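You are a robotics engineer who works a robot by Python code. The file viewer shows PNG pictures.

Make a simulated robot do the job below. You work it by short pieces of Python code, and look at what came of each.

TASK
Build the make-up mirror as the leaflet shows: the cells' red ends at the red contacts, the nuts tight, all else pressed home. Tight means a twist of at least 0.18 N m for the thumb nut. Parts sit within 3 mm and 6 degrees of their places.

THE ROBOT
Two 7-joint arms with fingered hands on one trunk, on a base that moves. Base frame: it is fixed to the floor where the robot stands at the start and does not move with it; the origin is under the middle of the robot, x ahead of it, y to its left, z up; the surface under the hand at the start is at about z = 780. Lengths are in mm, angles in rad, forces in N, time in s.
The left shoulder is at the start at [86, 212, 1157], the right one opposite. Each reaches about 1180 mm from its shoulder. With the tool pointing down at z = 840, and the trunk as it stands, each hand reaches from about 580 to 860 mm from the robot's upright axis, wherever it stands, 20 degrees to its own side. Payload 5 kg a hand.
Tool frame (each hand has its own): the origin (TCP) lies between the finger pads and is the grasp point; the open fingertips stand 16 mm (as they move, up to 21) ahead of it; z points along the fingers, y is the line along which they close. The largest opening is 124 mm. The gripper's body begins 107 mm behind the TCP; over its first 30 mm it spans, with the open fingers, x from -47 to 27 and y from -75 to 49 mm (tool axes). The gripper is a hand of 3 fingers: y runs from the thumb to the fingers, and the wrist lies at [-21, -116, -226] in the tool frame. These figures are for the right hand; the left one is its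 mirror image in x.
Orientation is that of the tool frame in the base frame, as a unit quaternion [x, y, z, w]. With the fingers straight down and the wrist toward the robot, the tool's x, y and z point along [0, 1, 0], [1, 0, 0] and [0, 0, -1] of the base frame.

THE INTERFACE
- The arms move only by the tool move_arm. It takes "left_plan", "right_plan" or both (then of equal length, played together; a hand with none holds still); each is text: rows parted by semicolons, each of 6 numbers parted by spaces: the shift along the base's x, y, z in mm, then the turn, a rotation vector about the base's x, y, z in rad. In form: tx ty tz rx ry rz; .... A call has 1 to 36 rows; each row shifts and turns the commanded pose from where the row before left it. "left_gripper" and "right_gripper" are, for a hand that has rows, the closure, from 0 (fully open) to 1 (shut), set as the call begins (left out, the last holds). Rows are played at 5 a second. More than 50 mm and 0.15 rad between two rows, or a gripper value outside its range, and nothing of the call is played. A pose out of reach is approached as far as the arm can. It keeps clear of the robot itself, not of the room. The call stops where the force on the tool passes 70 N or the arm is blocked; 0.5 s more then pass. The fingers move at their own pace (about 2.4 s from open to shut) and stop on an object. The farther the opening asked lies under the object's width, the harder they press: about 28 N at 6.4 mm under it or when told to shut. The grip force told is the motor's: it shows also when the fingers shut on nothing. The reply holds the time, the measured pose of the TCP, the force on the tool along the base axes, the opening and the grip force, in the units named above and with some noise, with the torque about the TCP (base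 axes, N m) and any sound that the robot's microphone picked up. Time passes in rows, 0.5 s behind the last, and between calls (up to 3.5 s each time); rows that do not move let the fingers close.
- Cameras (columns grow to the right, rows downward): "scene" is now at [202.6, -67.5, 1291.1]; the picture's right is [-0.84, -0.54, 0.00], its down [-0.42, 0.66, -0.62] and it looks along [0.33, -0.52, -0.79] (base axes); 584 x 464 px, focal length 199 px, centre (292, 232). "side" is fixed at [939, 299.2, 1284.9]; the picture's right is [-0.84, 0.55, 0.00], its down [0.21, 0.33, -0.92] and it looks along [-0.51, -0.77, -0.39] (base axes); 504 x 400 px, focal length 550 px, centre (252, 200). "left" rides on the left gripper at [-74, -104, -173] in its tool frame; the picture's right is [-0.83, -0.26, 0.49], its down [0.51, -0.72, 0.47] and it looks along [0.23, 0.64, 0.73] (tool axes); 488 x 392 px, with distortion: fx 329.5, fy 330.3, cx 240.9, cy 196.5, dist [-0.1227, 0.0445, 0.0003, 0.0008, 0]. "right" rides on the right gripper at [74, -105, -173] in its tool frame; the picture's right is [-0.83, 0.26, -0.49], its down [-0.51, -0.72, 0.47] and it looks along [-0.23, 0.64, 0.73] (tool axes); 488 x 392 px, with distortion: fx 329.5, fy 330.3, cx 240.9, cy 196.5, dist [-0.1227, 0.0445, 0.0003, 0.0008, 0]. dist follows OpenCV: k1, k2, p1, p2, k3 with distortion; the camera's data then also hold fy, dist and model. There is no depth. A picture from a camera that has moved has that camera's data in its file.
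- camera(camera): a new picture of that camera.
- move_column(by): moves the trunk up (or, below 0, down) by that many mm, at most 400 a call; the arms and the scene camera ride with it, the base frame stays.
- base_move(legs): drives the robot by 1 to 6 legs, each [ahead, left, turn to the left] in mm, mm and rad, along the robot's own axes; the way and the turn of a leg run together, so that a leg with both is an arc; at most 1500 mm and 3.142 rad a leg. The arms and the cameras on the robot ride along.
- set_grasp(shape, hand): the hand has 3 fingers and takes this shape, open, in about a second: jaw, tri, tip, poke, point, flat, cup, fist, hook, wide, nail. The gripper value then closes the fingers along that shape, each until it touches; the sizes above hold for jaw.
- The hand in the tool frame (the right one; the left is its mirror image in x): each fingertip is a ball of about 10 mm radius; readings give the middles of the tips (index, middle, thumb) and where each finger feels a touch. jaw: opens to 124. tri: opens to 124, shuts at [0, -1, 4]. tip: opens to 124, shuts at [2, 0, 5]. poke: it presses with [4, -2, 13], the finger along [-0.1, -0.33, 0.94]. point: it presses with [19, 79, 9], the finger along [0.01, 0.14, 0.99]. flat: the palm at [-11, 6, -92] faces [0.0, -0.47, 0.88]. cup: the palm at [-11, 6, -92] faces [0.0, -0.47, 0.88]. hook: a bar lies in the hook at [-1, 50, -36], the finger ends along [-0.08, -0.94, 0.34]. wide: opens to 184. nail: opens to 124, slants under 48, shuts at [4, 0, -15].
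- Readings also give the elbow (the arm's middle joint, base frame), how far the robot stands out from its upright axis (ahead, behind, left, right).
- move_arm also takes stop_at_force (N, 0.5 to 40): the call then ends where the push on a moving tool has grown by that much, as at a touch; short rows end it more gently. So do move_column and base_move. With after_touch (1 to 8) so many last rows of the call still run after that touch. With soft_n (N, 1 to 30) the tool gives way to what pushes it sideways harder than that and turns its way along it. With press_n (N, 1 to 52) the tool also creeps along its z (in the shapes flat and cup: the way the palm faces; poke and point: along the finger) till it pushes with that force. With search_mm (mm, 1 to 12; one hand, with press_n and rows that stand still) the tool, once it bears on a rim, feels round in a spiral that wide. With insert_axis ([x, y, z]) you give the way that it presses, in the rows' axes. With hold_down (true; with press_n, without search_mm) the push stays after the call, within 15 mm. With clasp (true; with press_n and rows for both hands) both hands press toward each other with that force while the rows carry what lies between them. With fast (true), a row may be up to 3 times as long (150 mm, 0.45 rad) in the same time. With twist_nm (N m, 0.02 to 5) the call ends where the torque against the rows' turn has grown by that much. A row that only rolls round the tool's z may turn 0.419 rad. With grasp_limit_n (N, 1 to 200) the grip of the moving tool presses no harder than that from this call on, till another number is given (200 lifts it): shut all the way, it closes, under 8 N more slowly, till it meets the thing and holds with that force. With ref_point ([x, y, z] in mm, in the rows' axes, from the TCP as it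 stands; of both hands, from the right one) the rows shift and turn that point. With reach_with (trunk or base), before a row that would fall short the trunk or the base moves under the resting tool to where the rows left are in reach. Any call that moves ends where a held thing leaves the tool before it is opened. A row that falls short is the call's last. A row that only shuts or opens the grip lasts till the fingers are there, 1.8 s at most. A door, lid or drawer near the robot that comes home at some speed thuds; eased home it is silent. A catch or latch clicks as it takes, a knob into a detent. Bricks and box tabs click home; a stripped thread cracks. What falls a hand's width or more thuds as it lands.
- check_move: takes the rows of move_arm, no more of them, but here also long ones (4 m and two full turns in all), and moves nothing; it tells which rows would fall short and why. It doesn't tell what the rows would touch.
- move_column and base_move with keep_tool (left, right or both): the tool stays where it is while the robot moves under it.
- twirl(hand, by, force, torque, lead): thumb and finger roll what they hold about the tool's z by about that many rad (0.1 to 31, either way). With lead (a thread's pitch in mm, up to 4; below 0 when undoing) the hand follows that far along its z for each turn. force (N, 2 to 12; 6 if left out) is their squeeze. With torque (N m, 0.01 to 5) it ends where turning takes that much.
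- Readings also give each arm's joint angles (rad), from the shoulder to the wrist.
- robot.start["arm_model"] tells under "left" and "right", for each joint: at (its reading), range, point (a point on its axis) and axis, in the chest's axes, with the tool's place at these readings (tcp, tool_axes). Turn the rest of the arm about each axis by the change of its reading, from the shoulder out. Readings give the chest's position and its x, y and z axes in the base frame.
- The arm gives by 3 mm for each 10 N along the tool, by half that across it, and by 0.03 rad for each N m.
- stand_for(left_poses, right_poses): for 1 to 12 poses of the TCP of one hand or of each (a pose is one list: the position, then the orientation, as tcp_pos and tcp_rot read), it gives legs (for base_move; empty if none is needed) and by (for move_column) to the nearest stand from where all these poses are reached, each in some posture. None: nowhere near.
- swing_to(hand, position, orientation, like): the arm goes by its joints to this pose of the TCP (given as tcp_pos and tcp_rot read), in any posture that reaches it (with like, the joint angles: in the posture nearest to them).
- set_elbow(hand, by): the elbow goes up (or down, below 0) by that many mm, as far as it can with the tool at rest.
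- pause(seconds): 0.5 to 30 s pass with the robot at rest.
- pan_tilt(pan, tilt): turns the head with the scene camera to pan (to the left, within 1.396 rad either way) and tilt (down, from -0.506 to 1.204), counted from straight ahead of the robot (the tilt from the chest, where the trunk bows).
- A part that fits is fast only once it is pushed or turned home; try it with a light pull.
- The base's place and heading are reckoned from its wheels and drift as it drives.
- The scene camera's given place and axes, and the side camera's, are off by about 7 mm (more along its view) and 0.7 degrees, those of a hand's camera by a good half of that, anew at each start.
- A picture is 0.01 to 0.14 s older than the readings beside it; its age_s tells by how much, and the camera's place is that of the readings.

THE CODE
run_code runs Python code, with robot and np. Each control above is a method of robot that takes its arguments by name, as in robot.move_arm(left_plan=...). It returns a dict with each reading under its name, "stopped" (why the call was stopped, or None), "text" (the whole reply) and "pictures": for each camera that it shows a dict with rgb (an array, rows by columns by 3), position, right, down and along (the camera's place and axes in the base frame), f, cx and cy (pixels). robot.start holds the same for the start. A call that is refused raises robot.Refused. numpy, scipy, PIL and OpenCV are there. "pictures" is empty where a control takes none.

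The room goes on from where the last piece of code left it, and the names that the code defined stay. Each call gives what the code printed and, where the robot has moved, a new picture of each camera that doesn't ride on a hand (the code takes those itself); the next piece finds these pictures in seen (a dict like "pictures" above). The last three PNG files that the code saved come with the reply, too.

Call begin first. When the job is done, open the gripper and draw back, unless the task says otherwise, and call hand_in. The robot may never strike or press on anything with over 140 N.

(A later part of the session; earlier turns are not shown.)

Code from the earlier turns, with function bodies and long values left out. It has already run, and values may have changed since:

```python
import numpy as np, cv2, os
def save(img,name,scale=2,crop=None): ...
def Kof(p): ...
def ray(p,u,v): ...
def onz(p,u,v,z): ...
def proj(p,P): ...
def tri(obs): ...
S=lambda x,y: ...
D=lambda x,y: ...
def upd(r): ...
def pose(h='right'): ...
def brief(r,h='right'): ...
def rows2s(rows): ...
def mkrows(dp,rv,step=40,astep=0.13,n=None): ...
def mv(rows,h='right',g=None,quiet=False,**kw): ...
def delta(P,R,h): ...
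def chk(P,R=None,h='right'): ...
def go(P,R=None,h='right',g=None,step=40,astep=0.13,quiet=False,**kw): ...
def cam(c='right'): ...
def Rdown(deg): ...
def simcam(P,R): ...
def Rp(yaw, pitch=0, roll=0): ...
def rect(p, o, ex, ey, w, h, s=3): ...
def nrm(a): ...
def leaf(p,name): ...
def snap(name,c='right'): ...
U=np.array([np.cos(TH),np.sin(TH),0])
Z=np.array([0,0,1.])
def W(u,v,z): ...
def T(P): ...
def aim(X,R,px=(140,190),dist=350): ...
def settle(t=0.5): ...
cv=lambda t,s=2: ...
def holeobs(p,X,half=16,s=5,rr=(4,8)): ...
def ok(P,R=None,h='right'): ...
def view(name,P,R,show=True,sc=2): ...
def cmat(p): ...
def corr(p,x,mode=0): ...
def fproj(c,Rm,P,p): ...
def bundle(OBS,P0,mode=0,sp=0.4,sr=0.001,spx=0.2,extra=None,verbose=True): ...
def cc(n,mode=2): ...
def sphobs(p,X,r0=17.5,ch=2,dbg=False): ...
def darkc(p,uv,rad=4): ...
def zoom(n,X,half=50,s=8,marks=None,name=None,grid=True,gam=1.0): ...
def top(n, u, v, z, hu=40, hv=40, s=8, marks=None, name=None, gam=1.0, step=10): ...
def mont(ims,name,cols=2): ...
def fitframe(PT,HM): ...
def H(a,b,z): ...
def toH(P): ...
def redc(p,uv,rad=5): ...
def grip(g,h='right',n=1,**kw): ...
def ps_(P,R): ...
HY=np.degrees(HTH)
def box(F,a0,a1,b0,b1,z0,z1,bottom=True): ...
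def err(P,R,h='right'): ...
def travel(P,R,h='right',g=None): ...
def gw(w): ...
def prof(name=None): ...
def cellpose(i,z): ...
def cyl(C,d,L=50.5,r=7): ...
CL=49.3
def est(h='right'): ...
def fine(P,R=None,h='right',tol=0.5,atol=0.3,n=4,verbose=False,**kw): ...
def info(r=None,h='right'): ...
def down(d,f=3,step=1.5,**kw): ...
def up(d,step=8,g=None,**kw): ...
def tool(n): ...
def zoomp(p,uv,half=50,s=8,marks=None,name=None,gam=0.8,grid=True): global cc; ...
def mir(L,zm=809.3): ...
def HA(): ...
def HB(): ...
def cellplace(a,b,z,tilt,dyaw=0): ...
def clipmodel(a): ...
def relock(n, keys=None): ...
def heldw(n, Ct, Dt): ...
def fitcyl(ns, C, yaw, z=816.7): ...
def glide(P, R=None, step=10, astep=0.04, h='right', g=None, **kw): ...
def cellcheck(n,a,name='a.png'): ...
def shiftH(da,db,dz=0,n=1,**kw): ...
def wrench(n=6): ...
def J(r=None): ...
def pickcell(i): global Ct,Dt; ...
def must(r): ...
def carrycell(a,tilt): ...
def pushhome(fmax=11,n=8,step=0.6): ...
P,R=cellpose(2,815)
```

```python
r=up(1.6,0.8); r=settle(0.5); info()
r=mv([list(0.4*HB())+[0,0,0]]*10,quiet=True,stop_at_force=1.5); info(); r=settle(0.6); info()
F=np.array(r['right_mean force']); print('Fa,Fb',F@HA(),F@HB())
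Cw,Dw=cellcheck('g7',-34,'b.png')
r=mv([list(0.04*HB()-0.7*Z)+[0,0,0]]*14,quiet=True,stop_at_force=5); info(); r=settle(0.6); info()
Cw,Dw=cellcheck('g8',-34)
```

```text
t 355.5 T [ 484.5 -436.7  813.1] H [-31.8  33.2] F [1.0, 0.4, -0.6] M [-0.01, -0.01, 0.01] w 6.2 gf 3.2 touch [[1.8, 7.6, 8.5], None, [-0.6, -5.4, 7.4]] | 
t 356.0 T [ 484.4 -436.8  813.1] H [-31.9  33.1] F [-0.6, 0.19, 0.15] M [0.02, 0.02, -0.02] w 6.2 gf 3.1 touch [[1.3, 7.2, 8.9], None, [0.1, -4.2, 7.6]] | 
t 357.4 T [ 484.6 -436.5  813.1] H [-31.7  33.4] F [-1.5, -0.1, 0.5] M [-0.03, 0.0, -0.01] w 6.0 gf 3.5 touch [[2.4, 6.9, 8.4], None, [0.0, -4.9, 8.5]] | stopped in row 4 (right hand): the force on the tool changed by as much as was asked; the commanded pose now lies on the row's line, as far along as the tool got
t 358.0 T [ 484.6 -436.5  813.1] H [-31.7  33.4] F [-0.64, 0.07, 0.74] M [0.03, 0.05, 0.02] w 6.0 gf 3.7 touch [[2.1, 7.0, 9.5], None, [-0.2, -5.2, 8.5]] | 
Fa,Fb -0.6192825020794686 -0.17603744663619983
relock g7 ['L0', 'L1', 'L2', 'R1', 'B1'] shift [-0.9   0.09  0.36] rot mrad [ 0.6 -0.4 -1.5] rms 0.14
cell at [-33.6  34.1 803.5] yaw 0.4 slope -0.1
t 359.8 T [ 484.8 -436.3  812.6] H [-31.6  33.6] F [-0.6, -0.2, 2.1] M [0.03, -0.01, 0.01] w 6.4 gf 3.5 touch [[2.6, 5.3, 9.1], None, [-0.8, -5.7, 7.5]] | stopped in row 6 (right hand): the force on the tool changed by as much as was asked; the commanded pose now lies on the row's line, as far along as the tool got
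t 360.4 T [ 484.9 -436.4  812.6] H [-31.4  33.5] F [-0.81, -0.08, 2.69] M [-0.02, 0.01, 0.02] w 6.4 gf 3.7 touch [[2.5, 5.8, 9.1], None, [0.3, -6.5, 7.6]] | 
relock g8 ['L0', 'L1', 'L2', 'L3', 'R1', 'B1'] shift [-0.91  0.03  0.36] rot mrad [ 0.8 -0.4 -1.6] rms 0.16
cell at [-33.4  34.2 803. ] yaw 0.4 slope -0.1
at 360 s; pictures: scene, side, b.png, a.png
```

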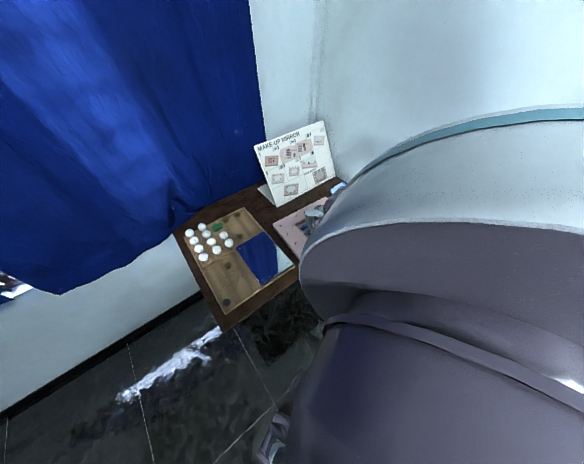

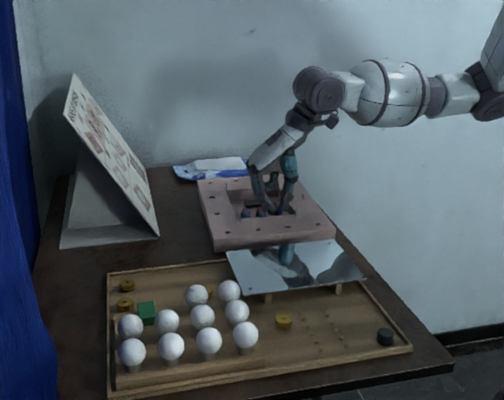

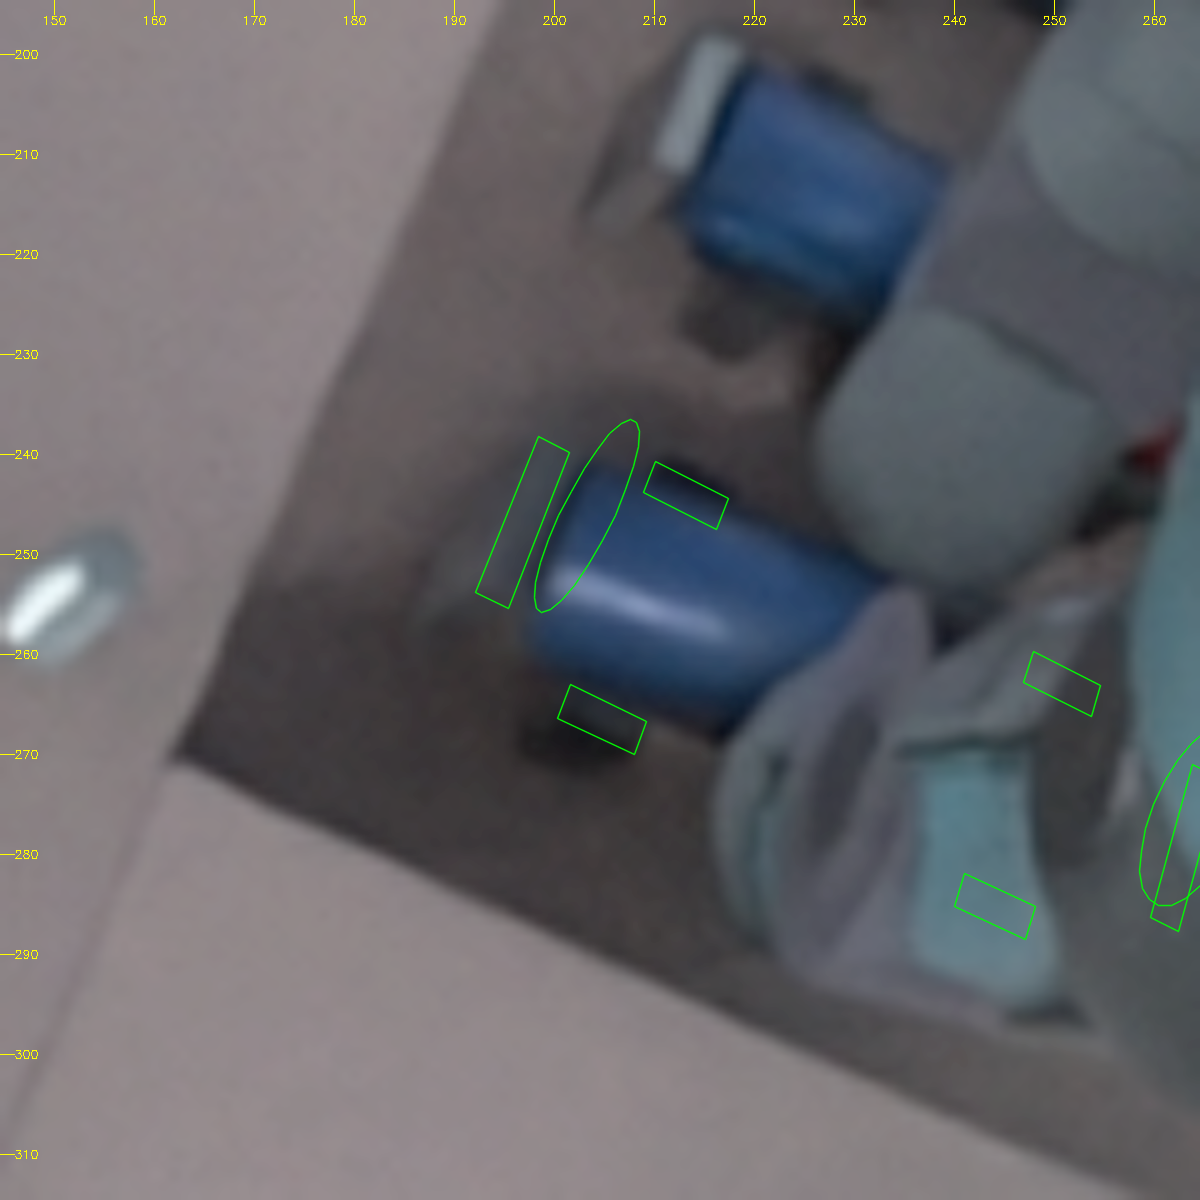

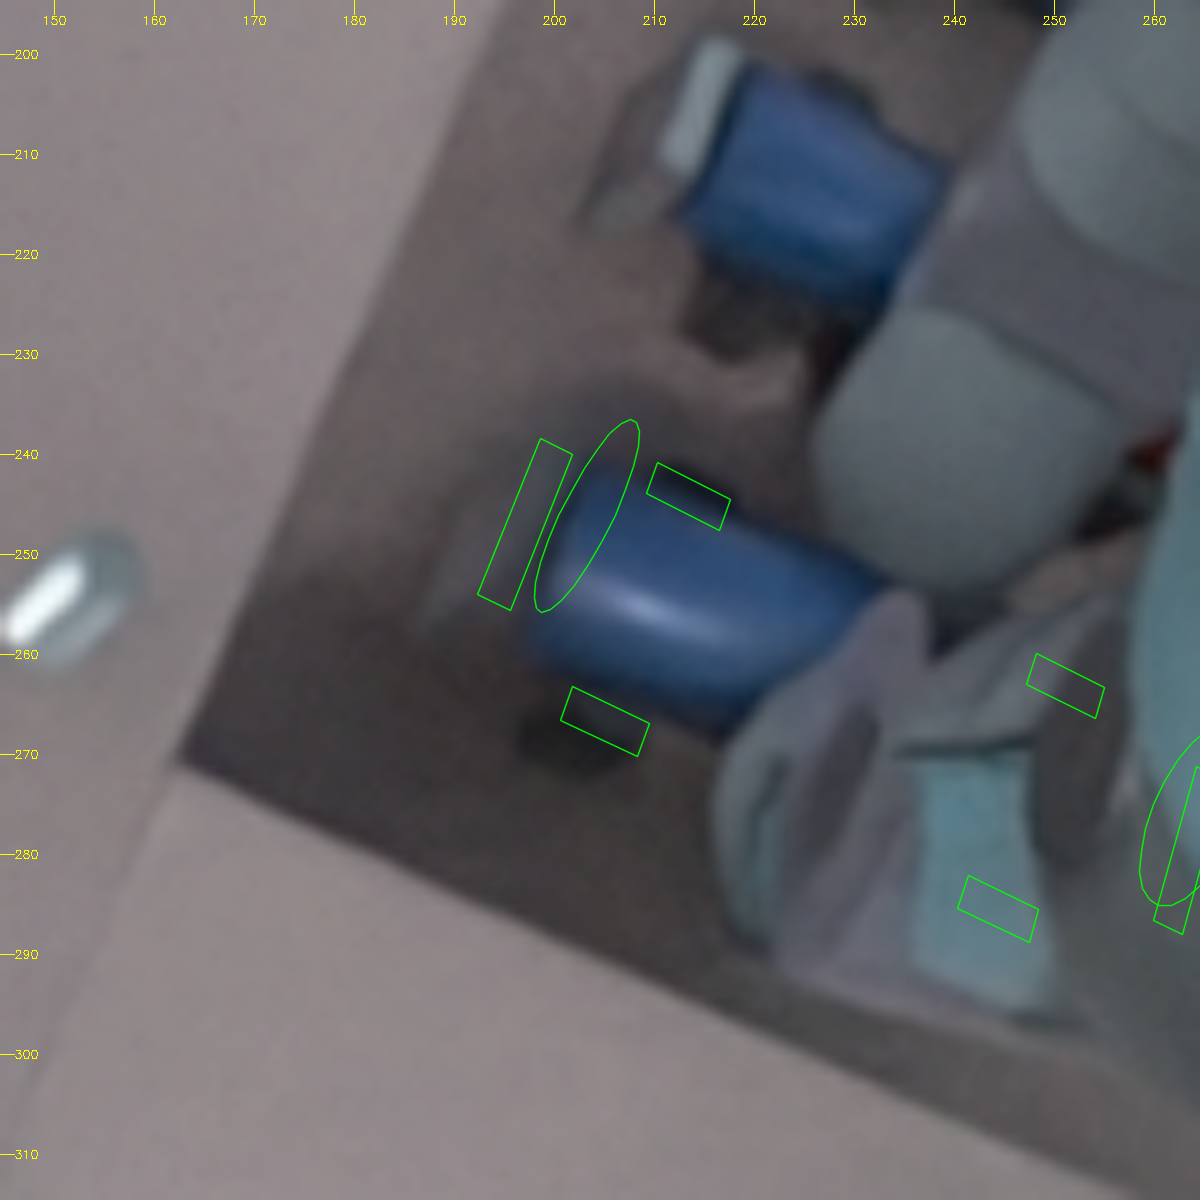

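```python
r=mv([list(0.5*HB()+0.25*Z)+[0,0,0]]*3+[list(0.5*HB())+[0,0,0]]*8,quiet=True,stop_at_force=3.5); info(); r=settle(0.6); info()
F=np.array(r['right_mean force']); print('Fa,Fb',F@HA(),F@HB())
Cw,Dw=cellcheck('g7',-34,'b.png')
```

```text
t 362.7 T [ 483.5 -431.4  813.7] H [-33.   38.4] F [-1.7, -1.9, 1.9] M [-0.02, 0.0, 0.03] w 8.3 gf 3.4 touch [[1.8, 5.8, 9.3], None, [0.1, -5.3, 7.6]] | 
t 363.3 T [ 483.5 -431.4  813.7] H [-33.   38.4] F [-1.7, -1.53, 2.68] M [-0.03, 0.01, -0.02] w 8.3 gf 3.3 touch [[2.0, 6.4, 9.1], None, [0.1, -5.5, 7.9]] | 
Fa,Fb -0.9991070745328736 -2.0573490354381687
relock g7 ['L0', 'L1', 'L2', 'L3', 'R1', 'B1'] shift [0.37 0.69 0.49] rot mrad [ 0.3 -0.  -0.9] rms 0.13
cell at [-33.6  39.6 803.3] yaw 0.4 slope -0.1
at 363 s; pictures: scene, side, b.png
```

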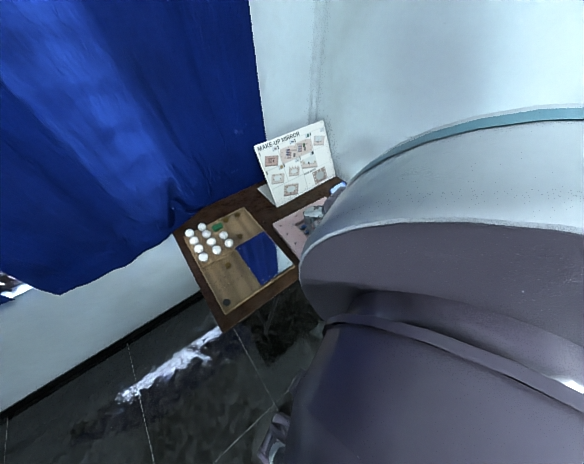

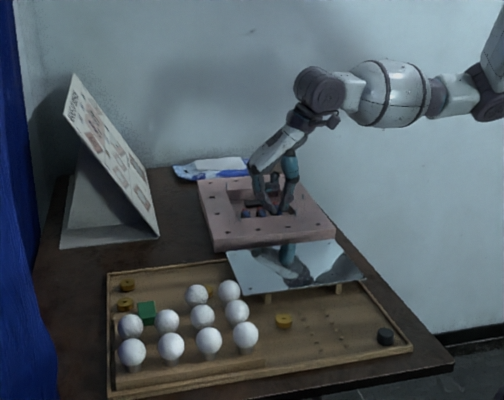

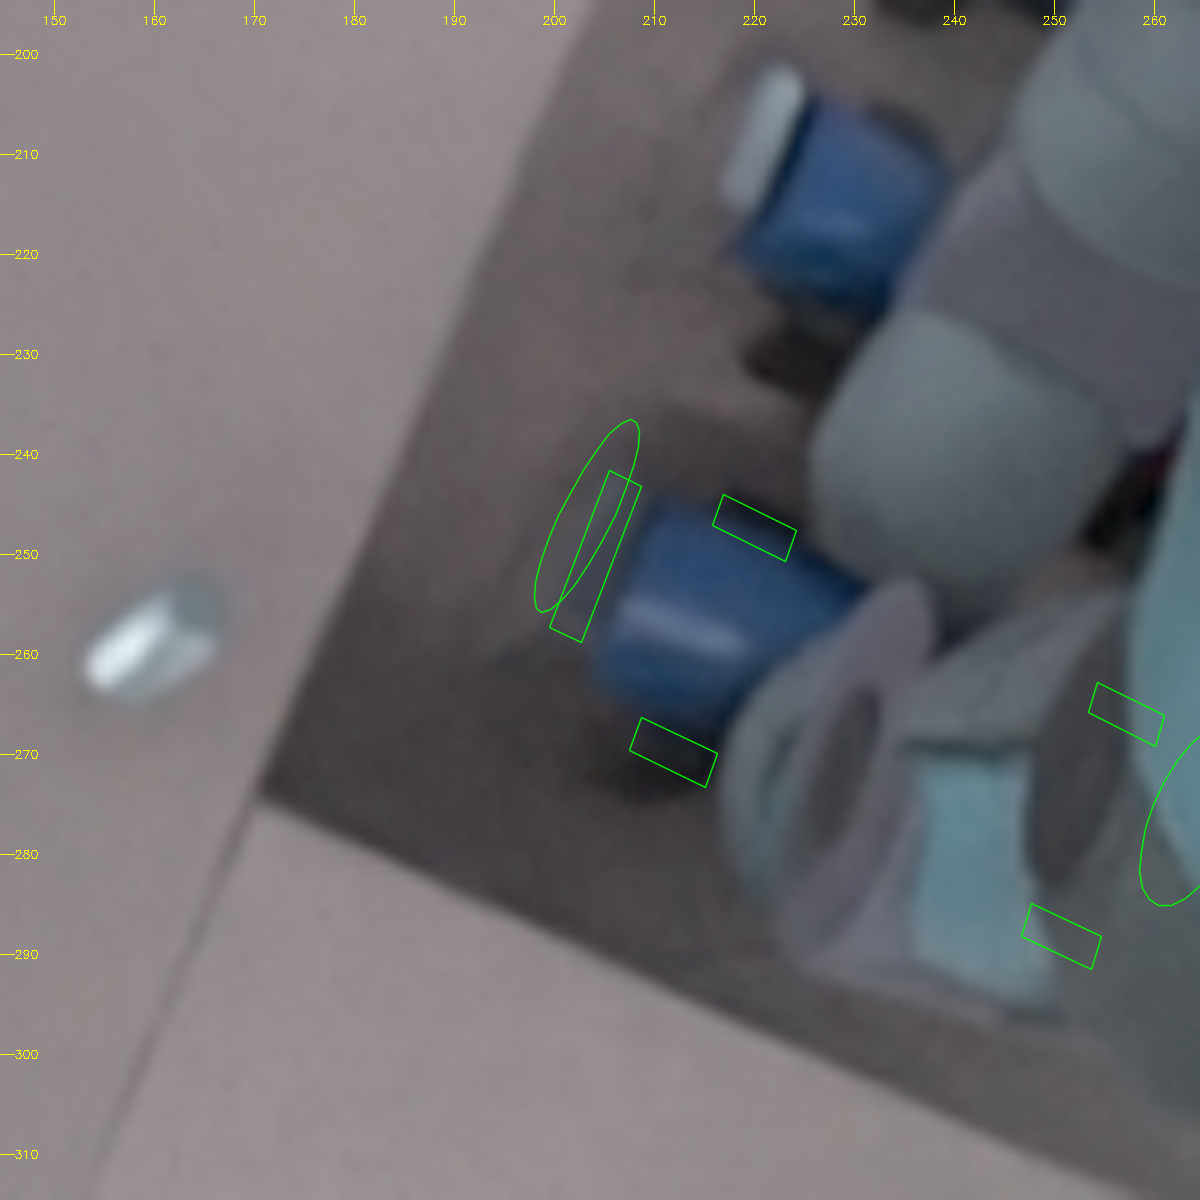

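```python
r=grip(gw(14),n=2); info()
r=mv([list(0.3*HA()+3*Z)+[0,0,0]]*5,quiet=True,stop_at_force=8); info()
r=up(25)
view('f3',H(-20,-15,860),Rp(HY,15),show=False); relock('f3')
view('f4',H(0,-25,860),Rp(35,10),show=False); relock('f4')
M=sum([cyl(H(a,33.8,793),HB(),CL) for a in (34,0,-34)],[])
zoom('f3',H(-12,34,793),65,9,marks=M,name='a.png',gam=0.7)
zoom('f4',H(-12,34,793),65,9,marks=M,name='b.png',gam=0.7)
```

```text
t 364.8 T [ 484.3 -431.6  813.8] H [-32.2  38.3] F [-0.54, -0.33, 1.12] M [-0.01, 0.01, 0.02] w 15.9 gf 0.2 touch None | 
t 366.3 T [ 487.3 -429.2  828.2] H [-29.3  40.8] F [-0.1, 0.8, 0.3] M [-0.03, -0.03, -0.02] w 17.2 gf 0.0 touch None | 
t 367.6 T [ 485.9 -430.5  852.1] H [-30.6  39.5] F [-1.1, -0.2, 0.0] M [0.0, -0.03, -0.01] w 17.2 gf 0.0 touch None | 
f3 [ 493.6 -483.6  861.2] elbow [-118. -474. 1036.] None
relock f3 ['L2', 'L3', 'R1', 'B1'] shift [-0.14 -0.17  0.1 ] rot mrad [ 0.7 -0.7 -1.3] rms 0.19
f4 [ 515.8 -496.7  860. ] elbow [  18. -626. 1171.] None
relock f4 ['L0', 'L1', 'L2', 'L3'] shift [ 0.3  -0.54  0.57] rot mrad [ 0.2 -0.1 -0.6] rms 0.1
at 372 s; pictures: scene, side, a.png, b.png
```

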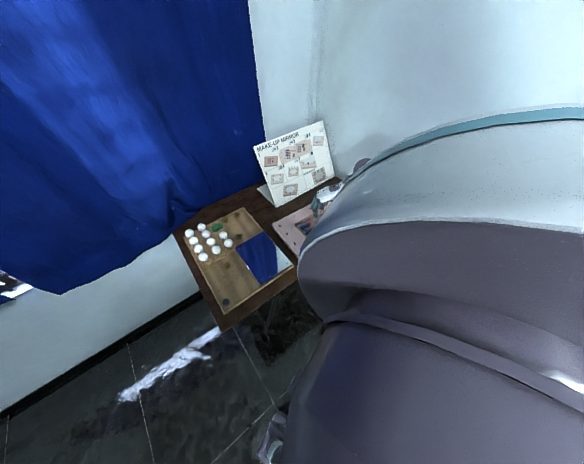

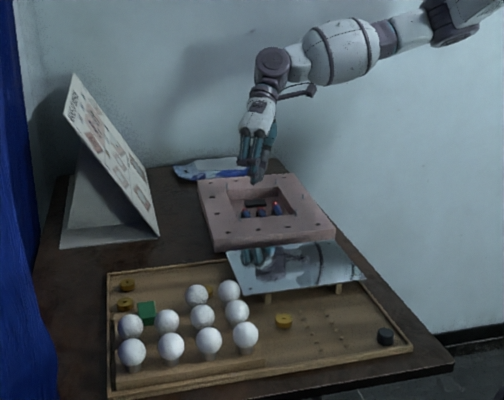

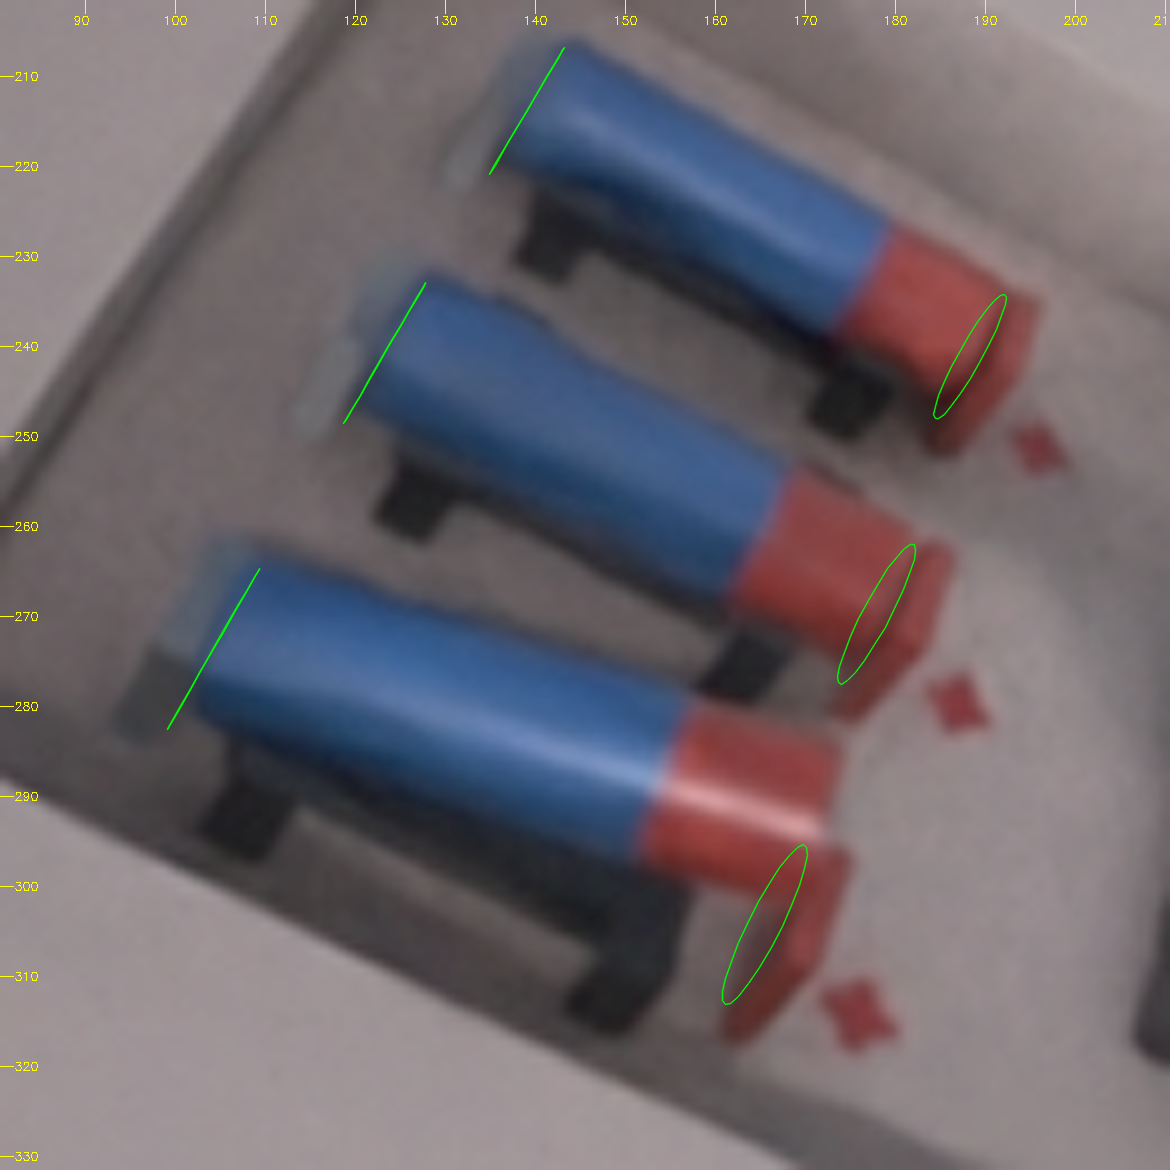

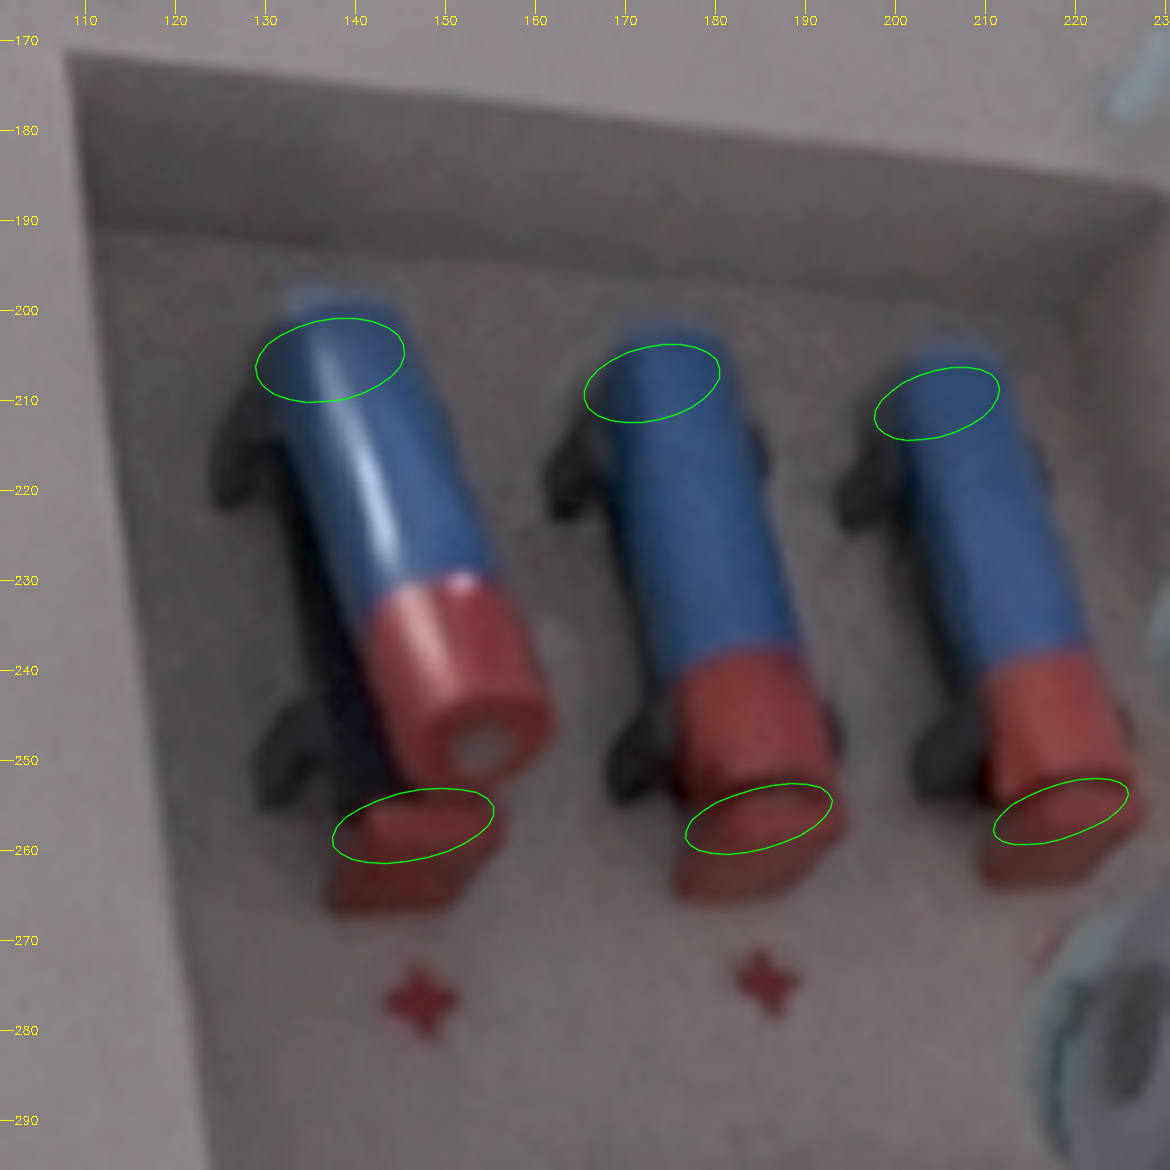

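```python
Xr,e=tri([(cc('f3'),170.5,292.5),(cc('f4'),153,248)]); print(toH(Xr),e)
Xb,e=tri([(cc('f3'),105.5,272),(cc('f4'),137,203.8)]); print(toH(Xb),e,np.linalg.norm(Xr-Xb))
Xm=(Xr+Xb)/2; d=nrm(Xr-Xb); print('pitch',np.degrees(np.arcsin(d[2])),'yaw',np.degrees(d@HA()))
M=cyl(Xm,d,np.linalg.norm(Xr-Xb))+clipmodel(-34)
mont([zoom('f3',Xm,45,8,marks=M,gam=0.7),zoom('f4',Xm,45,8,marks=M,gam=0.7)],'a.png')
```

```text
[-32.032  11.235 804.82 ] [array([-0.203,  0.86 ]), array([ 0.732, -0.377])]
[-35.038  58.148 796.267] [array([-0.142,  0.482]), array([ 0.369, -0.178])] 47.780861471597106
pitch 10.311944807120302 yaw 3.6042861496180887
at 372 s; pictures: a.png
```

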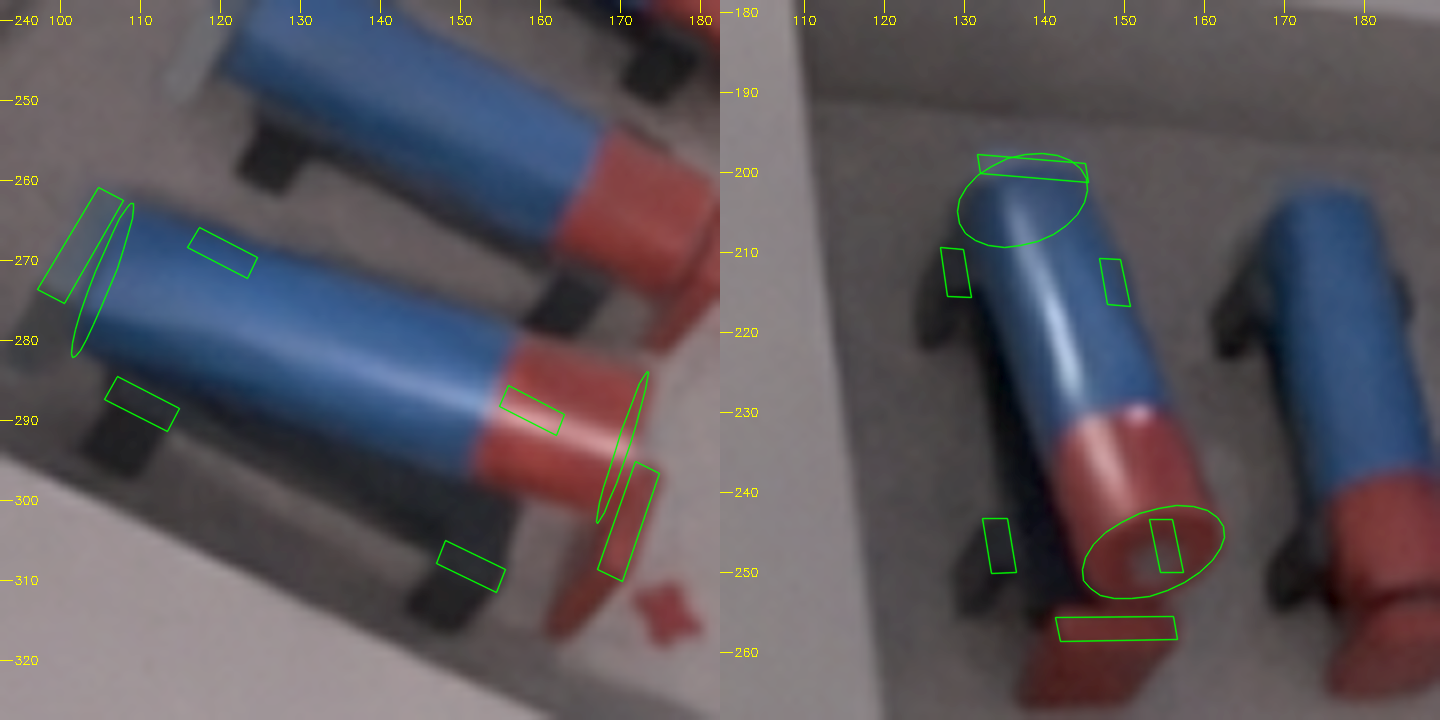

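```python
Ct=np.array([1.5,0,10.0])
grip(gw(17),n=2)
must(glide(H(-20,10,860),Rp(HY-3),step=20,astep=0.1)); J()
P,R=cellplace(-32.6,25,802.3,-8,2)
must(glide(P+[0,0,16],R,step=10))
print(fine(P+[0,0,11],R,n=2,tol=0.7))
r=down(11,3,step=1)
r=grip(1,n=5,grasp_limit_n=4.5); info(); print(r['right_fingertips'])
snap('g9'); relock('g9'); zoom('g9',(205,255),60,10,marks=clipmodel(-34),name='a.png',gam=0.7)
for i in range(4):
    r=mv([list(-0.6*Z+0.15*HB()-0.12*HA())+[0,0,0]]*3+[[0]*6]*2,quiet=True); info()
    if r['right_mean force'][2]>10: break
snap('g10'); relock('g10'); zoom('g10',(205,255),60,10,marks=clipmodel(-34),name='b.png',gam=0.7)
```

```text
t 375.4 T [ 494.9 -460.6  860.4] H [-20.6   9.7] F [0.3, 0.4, -0.1] M [0.01, 0.0, 0.03] w 15.9 gf 0.1 touch None | 
   J [-0.653, 0.62, 0.679, 2.187, 0.625, -1.014, 0.421] elbow [ -56. -561. 1095.]
t 377.1 T [ 485.5 -445.6  826.9] H [-30.5  24.3] F [-0.7, 0.2, 0.4] M [0.02, -0.03, -0.02] w 15.9 gf 0.0 touch None | 
(array([-0.83,  1.78,  0.39]), array([ 0.1 ,  0.06, -0.05]))
t 381.2 T [ 486.3 -447.2  810. ] H [-29.6  22.7] F [0.2, -0.2, 1.0] M [0.01, 0.01, 0.06] w 15.4 gf 0.1 touch [[3.7, 25.3, 10.0], None, [0.4, -28.6, 3.6]] | 
t 382.6 T [ 485.9 -447.3  810.1] H [-30.1  22.7] F [-0.53, 0.57, 0.78] M [0.0, 0.01, -0.04] w 7.0 gf 4.3 touch [[2.8, 6.0, 5.3], None, [-0.3, -7.6, 6.2]] | 
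[[2.1, 14.2, 4.9], [-13.8, -4.6, -64.9], [-0.3, -16.1, 4.0]]
relock g9 ['L0', 'L1', 'L2', 'L3', 'R1', 'B1'] shift [-1.25  0.14  0.5 ] rot mrad [ 0.4  0.  -1. ] rms 0.1
t 383.7 T [ 484.5 -447.   810.9] H [-31.5  23. ] F [-1.77, -0.6, 3.92] M [0.0, 0.05, -0.01] w 7.0 gf 4.1 touch [[4.1, 5.2, 5.3], None, [0.3, -8.1, 6.5]] | 
t 384.8 T [ 484.2 -446.6  810.4] H [-31.8  23.3] F [-1.86, -2.11, 6.6] M [0.0, -0.02, -0.02] w 6.7 gf 4.6 touch [[3.5, 5.3, 6.5], None, [-0.8, -7.4, 5.9]] | 
t 385.9 T [ 483.9 -448.3  809.2] H [-32.   21.6] F [-1.09, -2.08, 8.71] M [-0.02, 0.04, 0.0] w 6.6 gf 4.7 touch [[3.3, 7.4, 6.9], None, [-1.0, -7.0, 4.8]] | 
t 387.0 T [ 484.6 -446.7  807.7] H [-31.4  23.2] F [-1.41, -1.48, 9.37] M [-0.02, 0.03, 0.03] w 6.6 gf 4.7 touch [[2.7, 6.3, 5.9], None, [-0.1, -6.4, 4.6]] | 
relock g10 ['L0', 'L1', 'L2', 'L3', 'R1', 'B1'] shift [-0.48 -0.54  0.77] rot mrad [-0.5  0.5 -0.4] rms 0.06
at 387 s; pictures: scene, side, a.png, b.png
```

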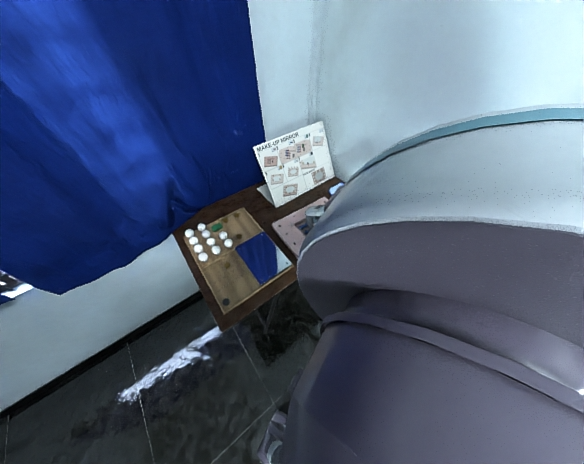

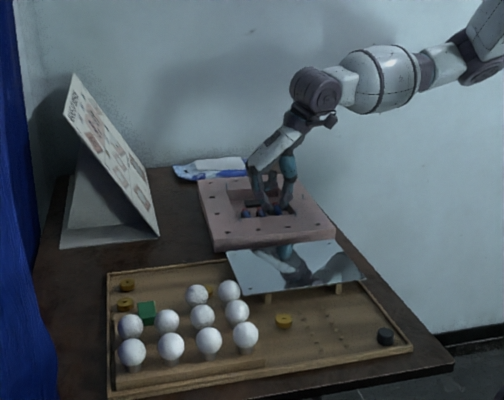

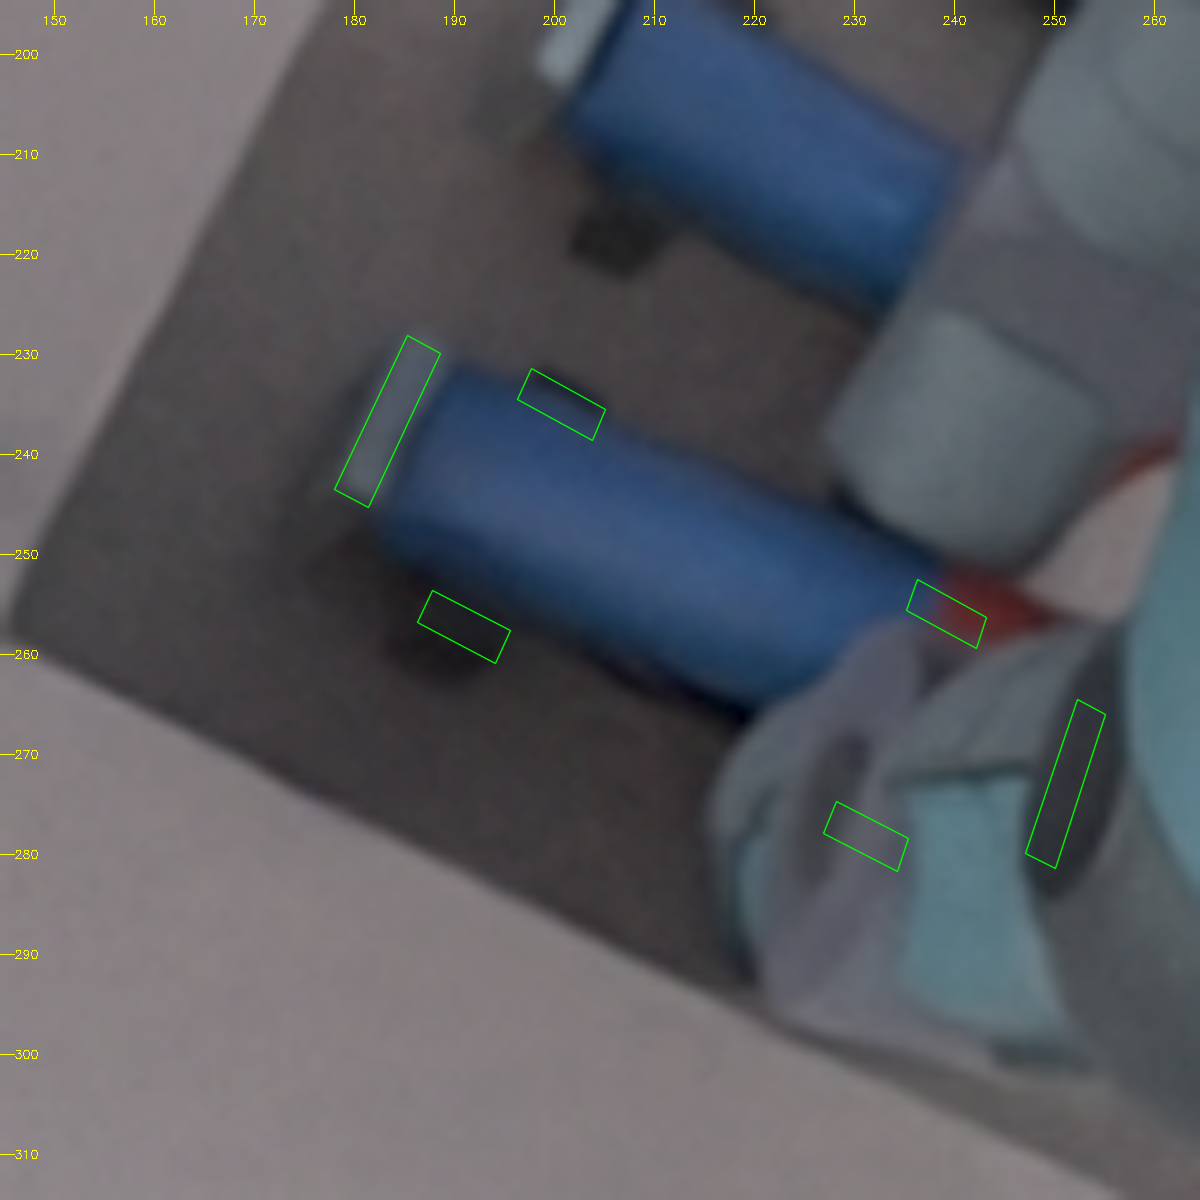

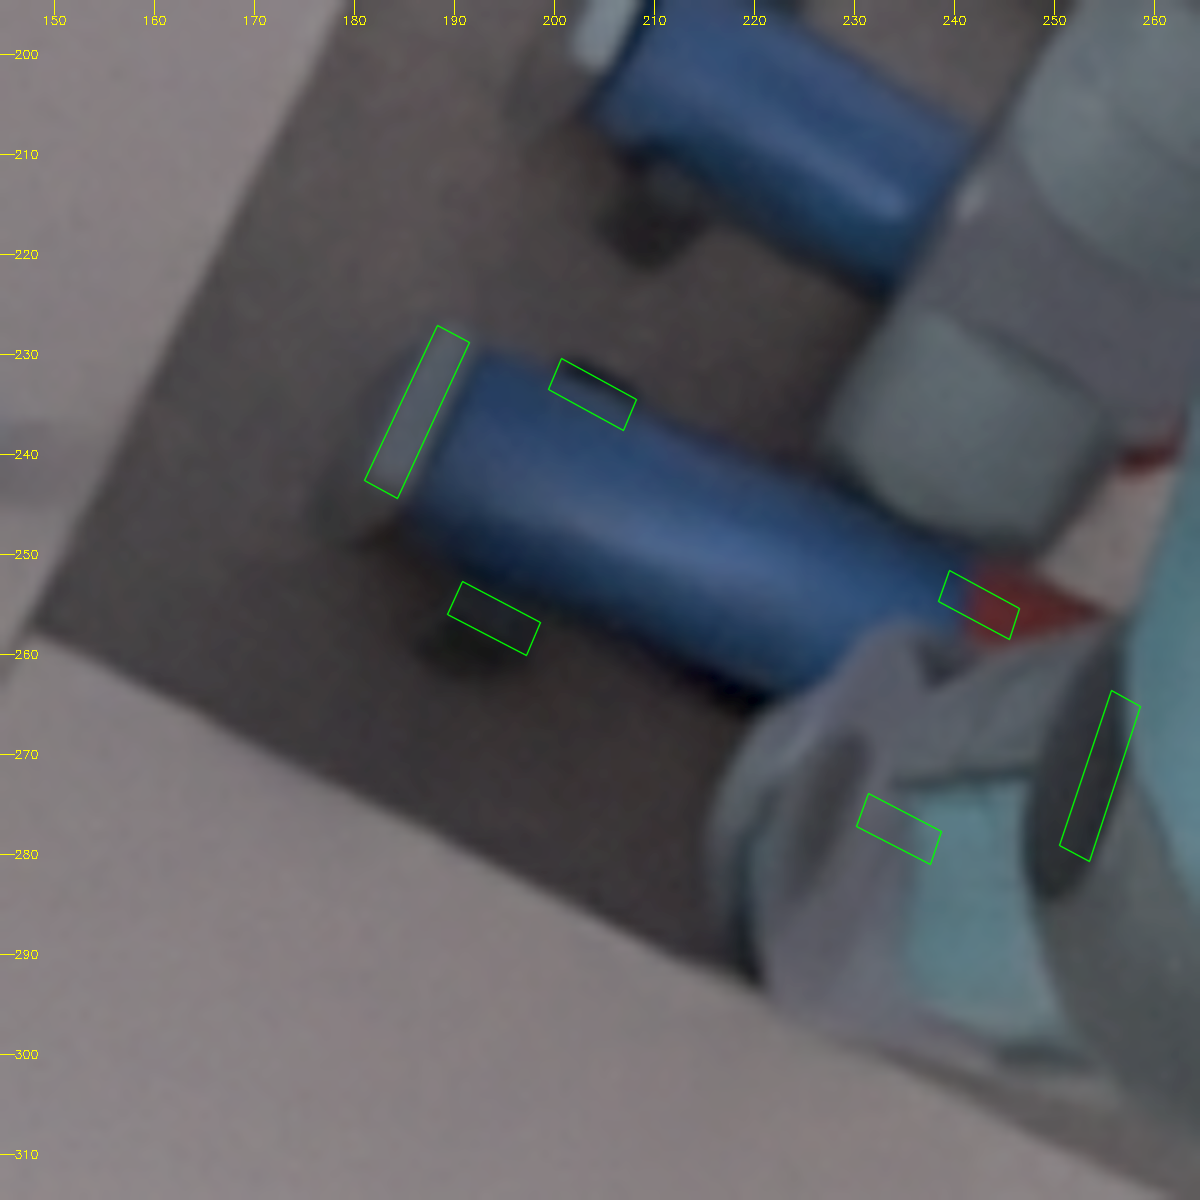

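```python
r=mv([[0,0,0.9,0,0,0]]*4+[[0]*6],quiet=True); info()
r=grip(gw(15),n=2); info()
r=mv([list(2*Z)+[0,0,0]]*4,quiet=True,stop_at_force=8); info()
Ct=np.array([1.5,0,9.5])
P,R=cellplace(-33.6,34.5,800.6,-8,2)
must(glide(P+[0,0,7],R,step=3))
print(fine(P+[0,0,5],R,n=1,tol=0.9))
t,_=est(); r=down(t[2]-P[2],3,step=0.8)
r=grip(1,n=5,grasp_limit_n=4); info(); print(r['right_fingertips'])
Pg,Rg=est(); Ct=Rg.inv().apply(Xm-Pg); Dt=Rg.inv().apply(d); print(Ct,Dt)
r=mv([[0,0,1,0,0,0]]*13,quiet=True,stop_at_force=4); info(); r=settle(); info()
Cw,Dw=cellcheck('g11',-34)
```

```text
t 388.1 T [ 484.  -446.5  808. ] H [-32.   23.4] F [-0.6, -1.9, 2.4] M [-0.02, -0.02, -0.03] w 6.3 gf 4.1 touch [[3.2, 6.8, 5.5], None, [-0.6, -6.7, 4.4]] | 
t 389.8 T [ 482.9 -445.6  806.2] H [-33.1  24.2] F [0.4, -0.9, 2.14] M [0.05, -0.05, -0.01] w 18.4 gf 4.6 touch [[1.6, 8.2, 5.8], None, [-0.5, -12.7, 3.1]] | 
t 391.1 T [ 483.  -445.3  815.6] H [-33.   24.6] F [-0.1, -0.2, -0.1] M [-0.02, 0.0, -0.03] w 17.2 gf 4.3 touch [[2.0, 6.4, 4.9], None, [-0.2, -7.6, 3.6]] | 
t 392.5 T [ 484.9 -436.6  817.6] H [-31.5  33.3] F [-0.6, -2.2, 0.5] M [-0.02, 0.02, 0.01] w 16.8 gf 4.4 touch [[1.7, 7.1, 5.6], None, [0.4, -7.0, 4.1]] | 
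(array([ 1.1 ,  1.12, -0.79]), array([ 0.18,  0.06, -0.02]))
t 395.2 T [ 483.4 -435.4  812.2] H [-33.   34.4] F [0.2, -0.1, 0.3] M [0.01, 0.0, 0.02] w 11.1 gf 2.1 touch [[2.2, 6.8, 8.1], None, [0.3, -5.8, 6.9]] | stopped in row 8 (right hand): the force on the tool changed by as much as was asked; the commanded pose now lies on the row's line, as far along as the tool got
t 396.3 T [ 483.5 -435.5  812.1] H [-32.9  34.4] F [0.75, -0.22, 0.39] M [-0.03, 0.05, -0.03] w 11.6 gf 4.1 touch [[1.5, 6.8, 7.8], None, [0.0, -5.8, 7.7]] | 
[[3.2, 14.0, 5.1], [-11.1, -3.6, -66.0], [-0.5, -15.3, 3.0]]
[ 0.394  1.169 11.574] [-0.982  0.056 -0.183]
t 398.4 T [ 483.2 -436.6  818.5] H [-33.2  33.3] F [0.1, 0.1, 1.5] M [-0.02, -0.03, -0.04] w 9.8 gf 4.0 touch [[3.9, 5.0, 11.2], None, None] | stopped in row 9 (right hand): the held thing left the tool; the commanded pose is now the measured one
t 399.1 T [ 483.2 -436.6  818.5] H [-33.2  33.3] F [0.14, -0.35, 0.76] M [0.0, -0.02, 0.02] w 9.8 gf 4.5 touch [[3.8, 5.1, 11.0], None, None] | 
relock g11 ['L0', 'L1', 'L2', 'L3', 'R1', 'B1'] shift [-1.29 -0.32  0.09] rot mrad [ 0.2 -0.1 -0.1] rms 0.08
cell at [-34.2  33.4 807.2] yaw 3.6 slope 10.2
at 399 s; pictures: scene, side, a.png
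```

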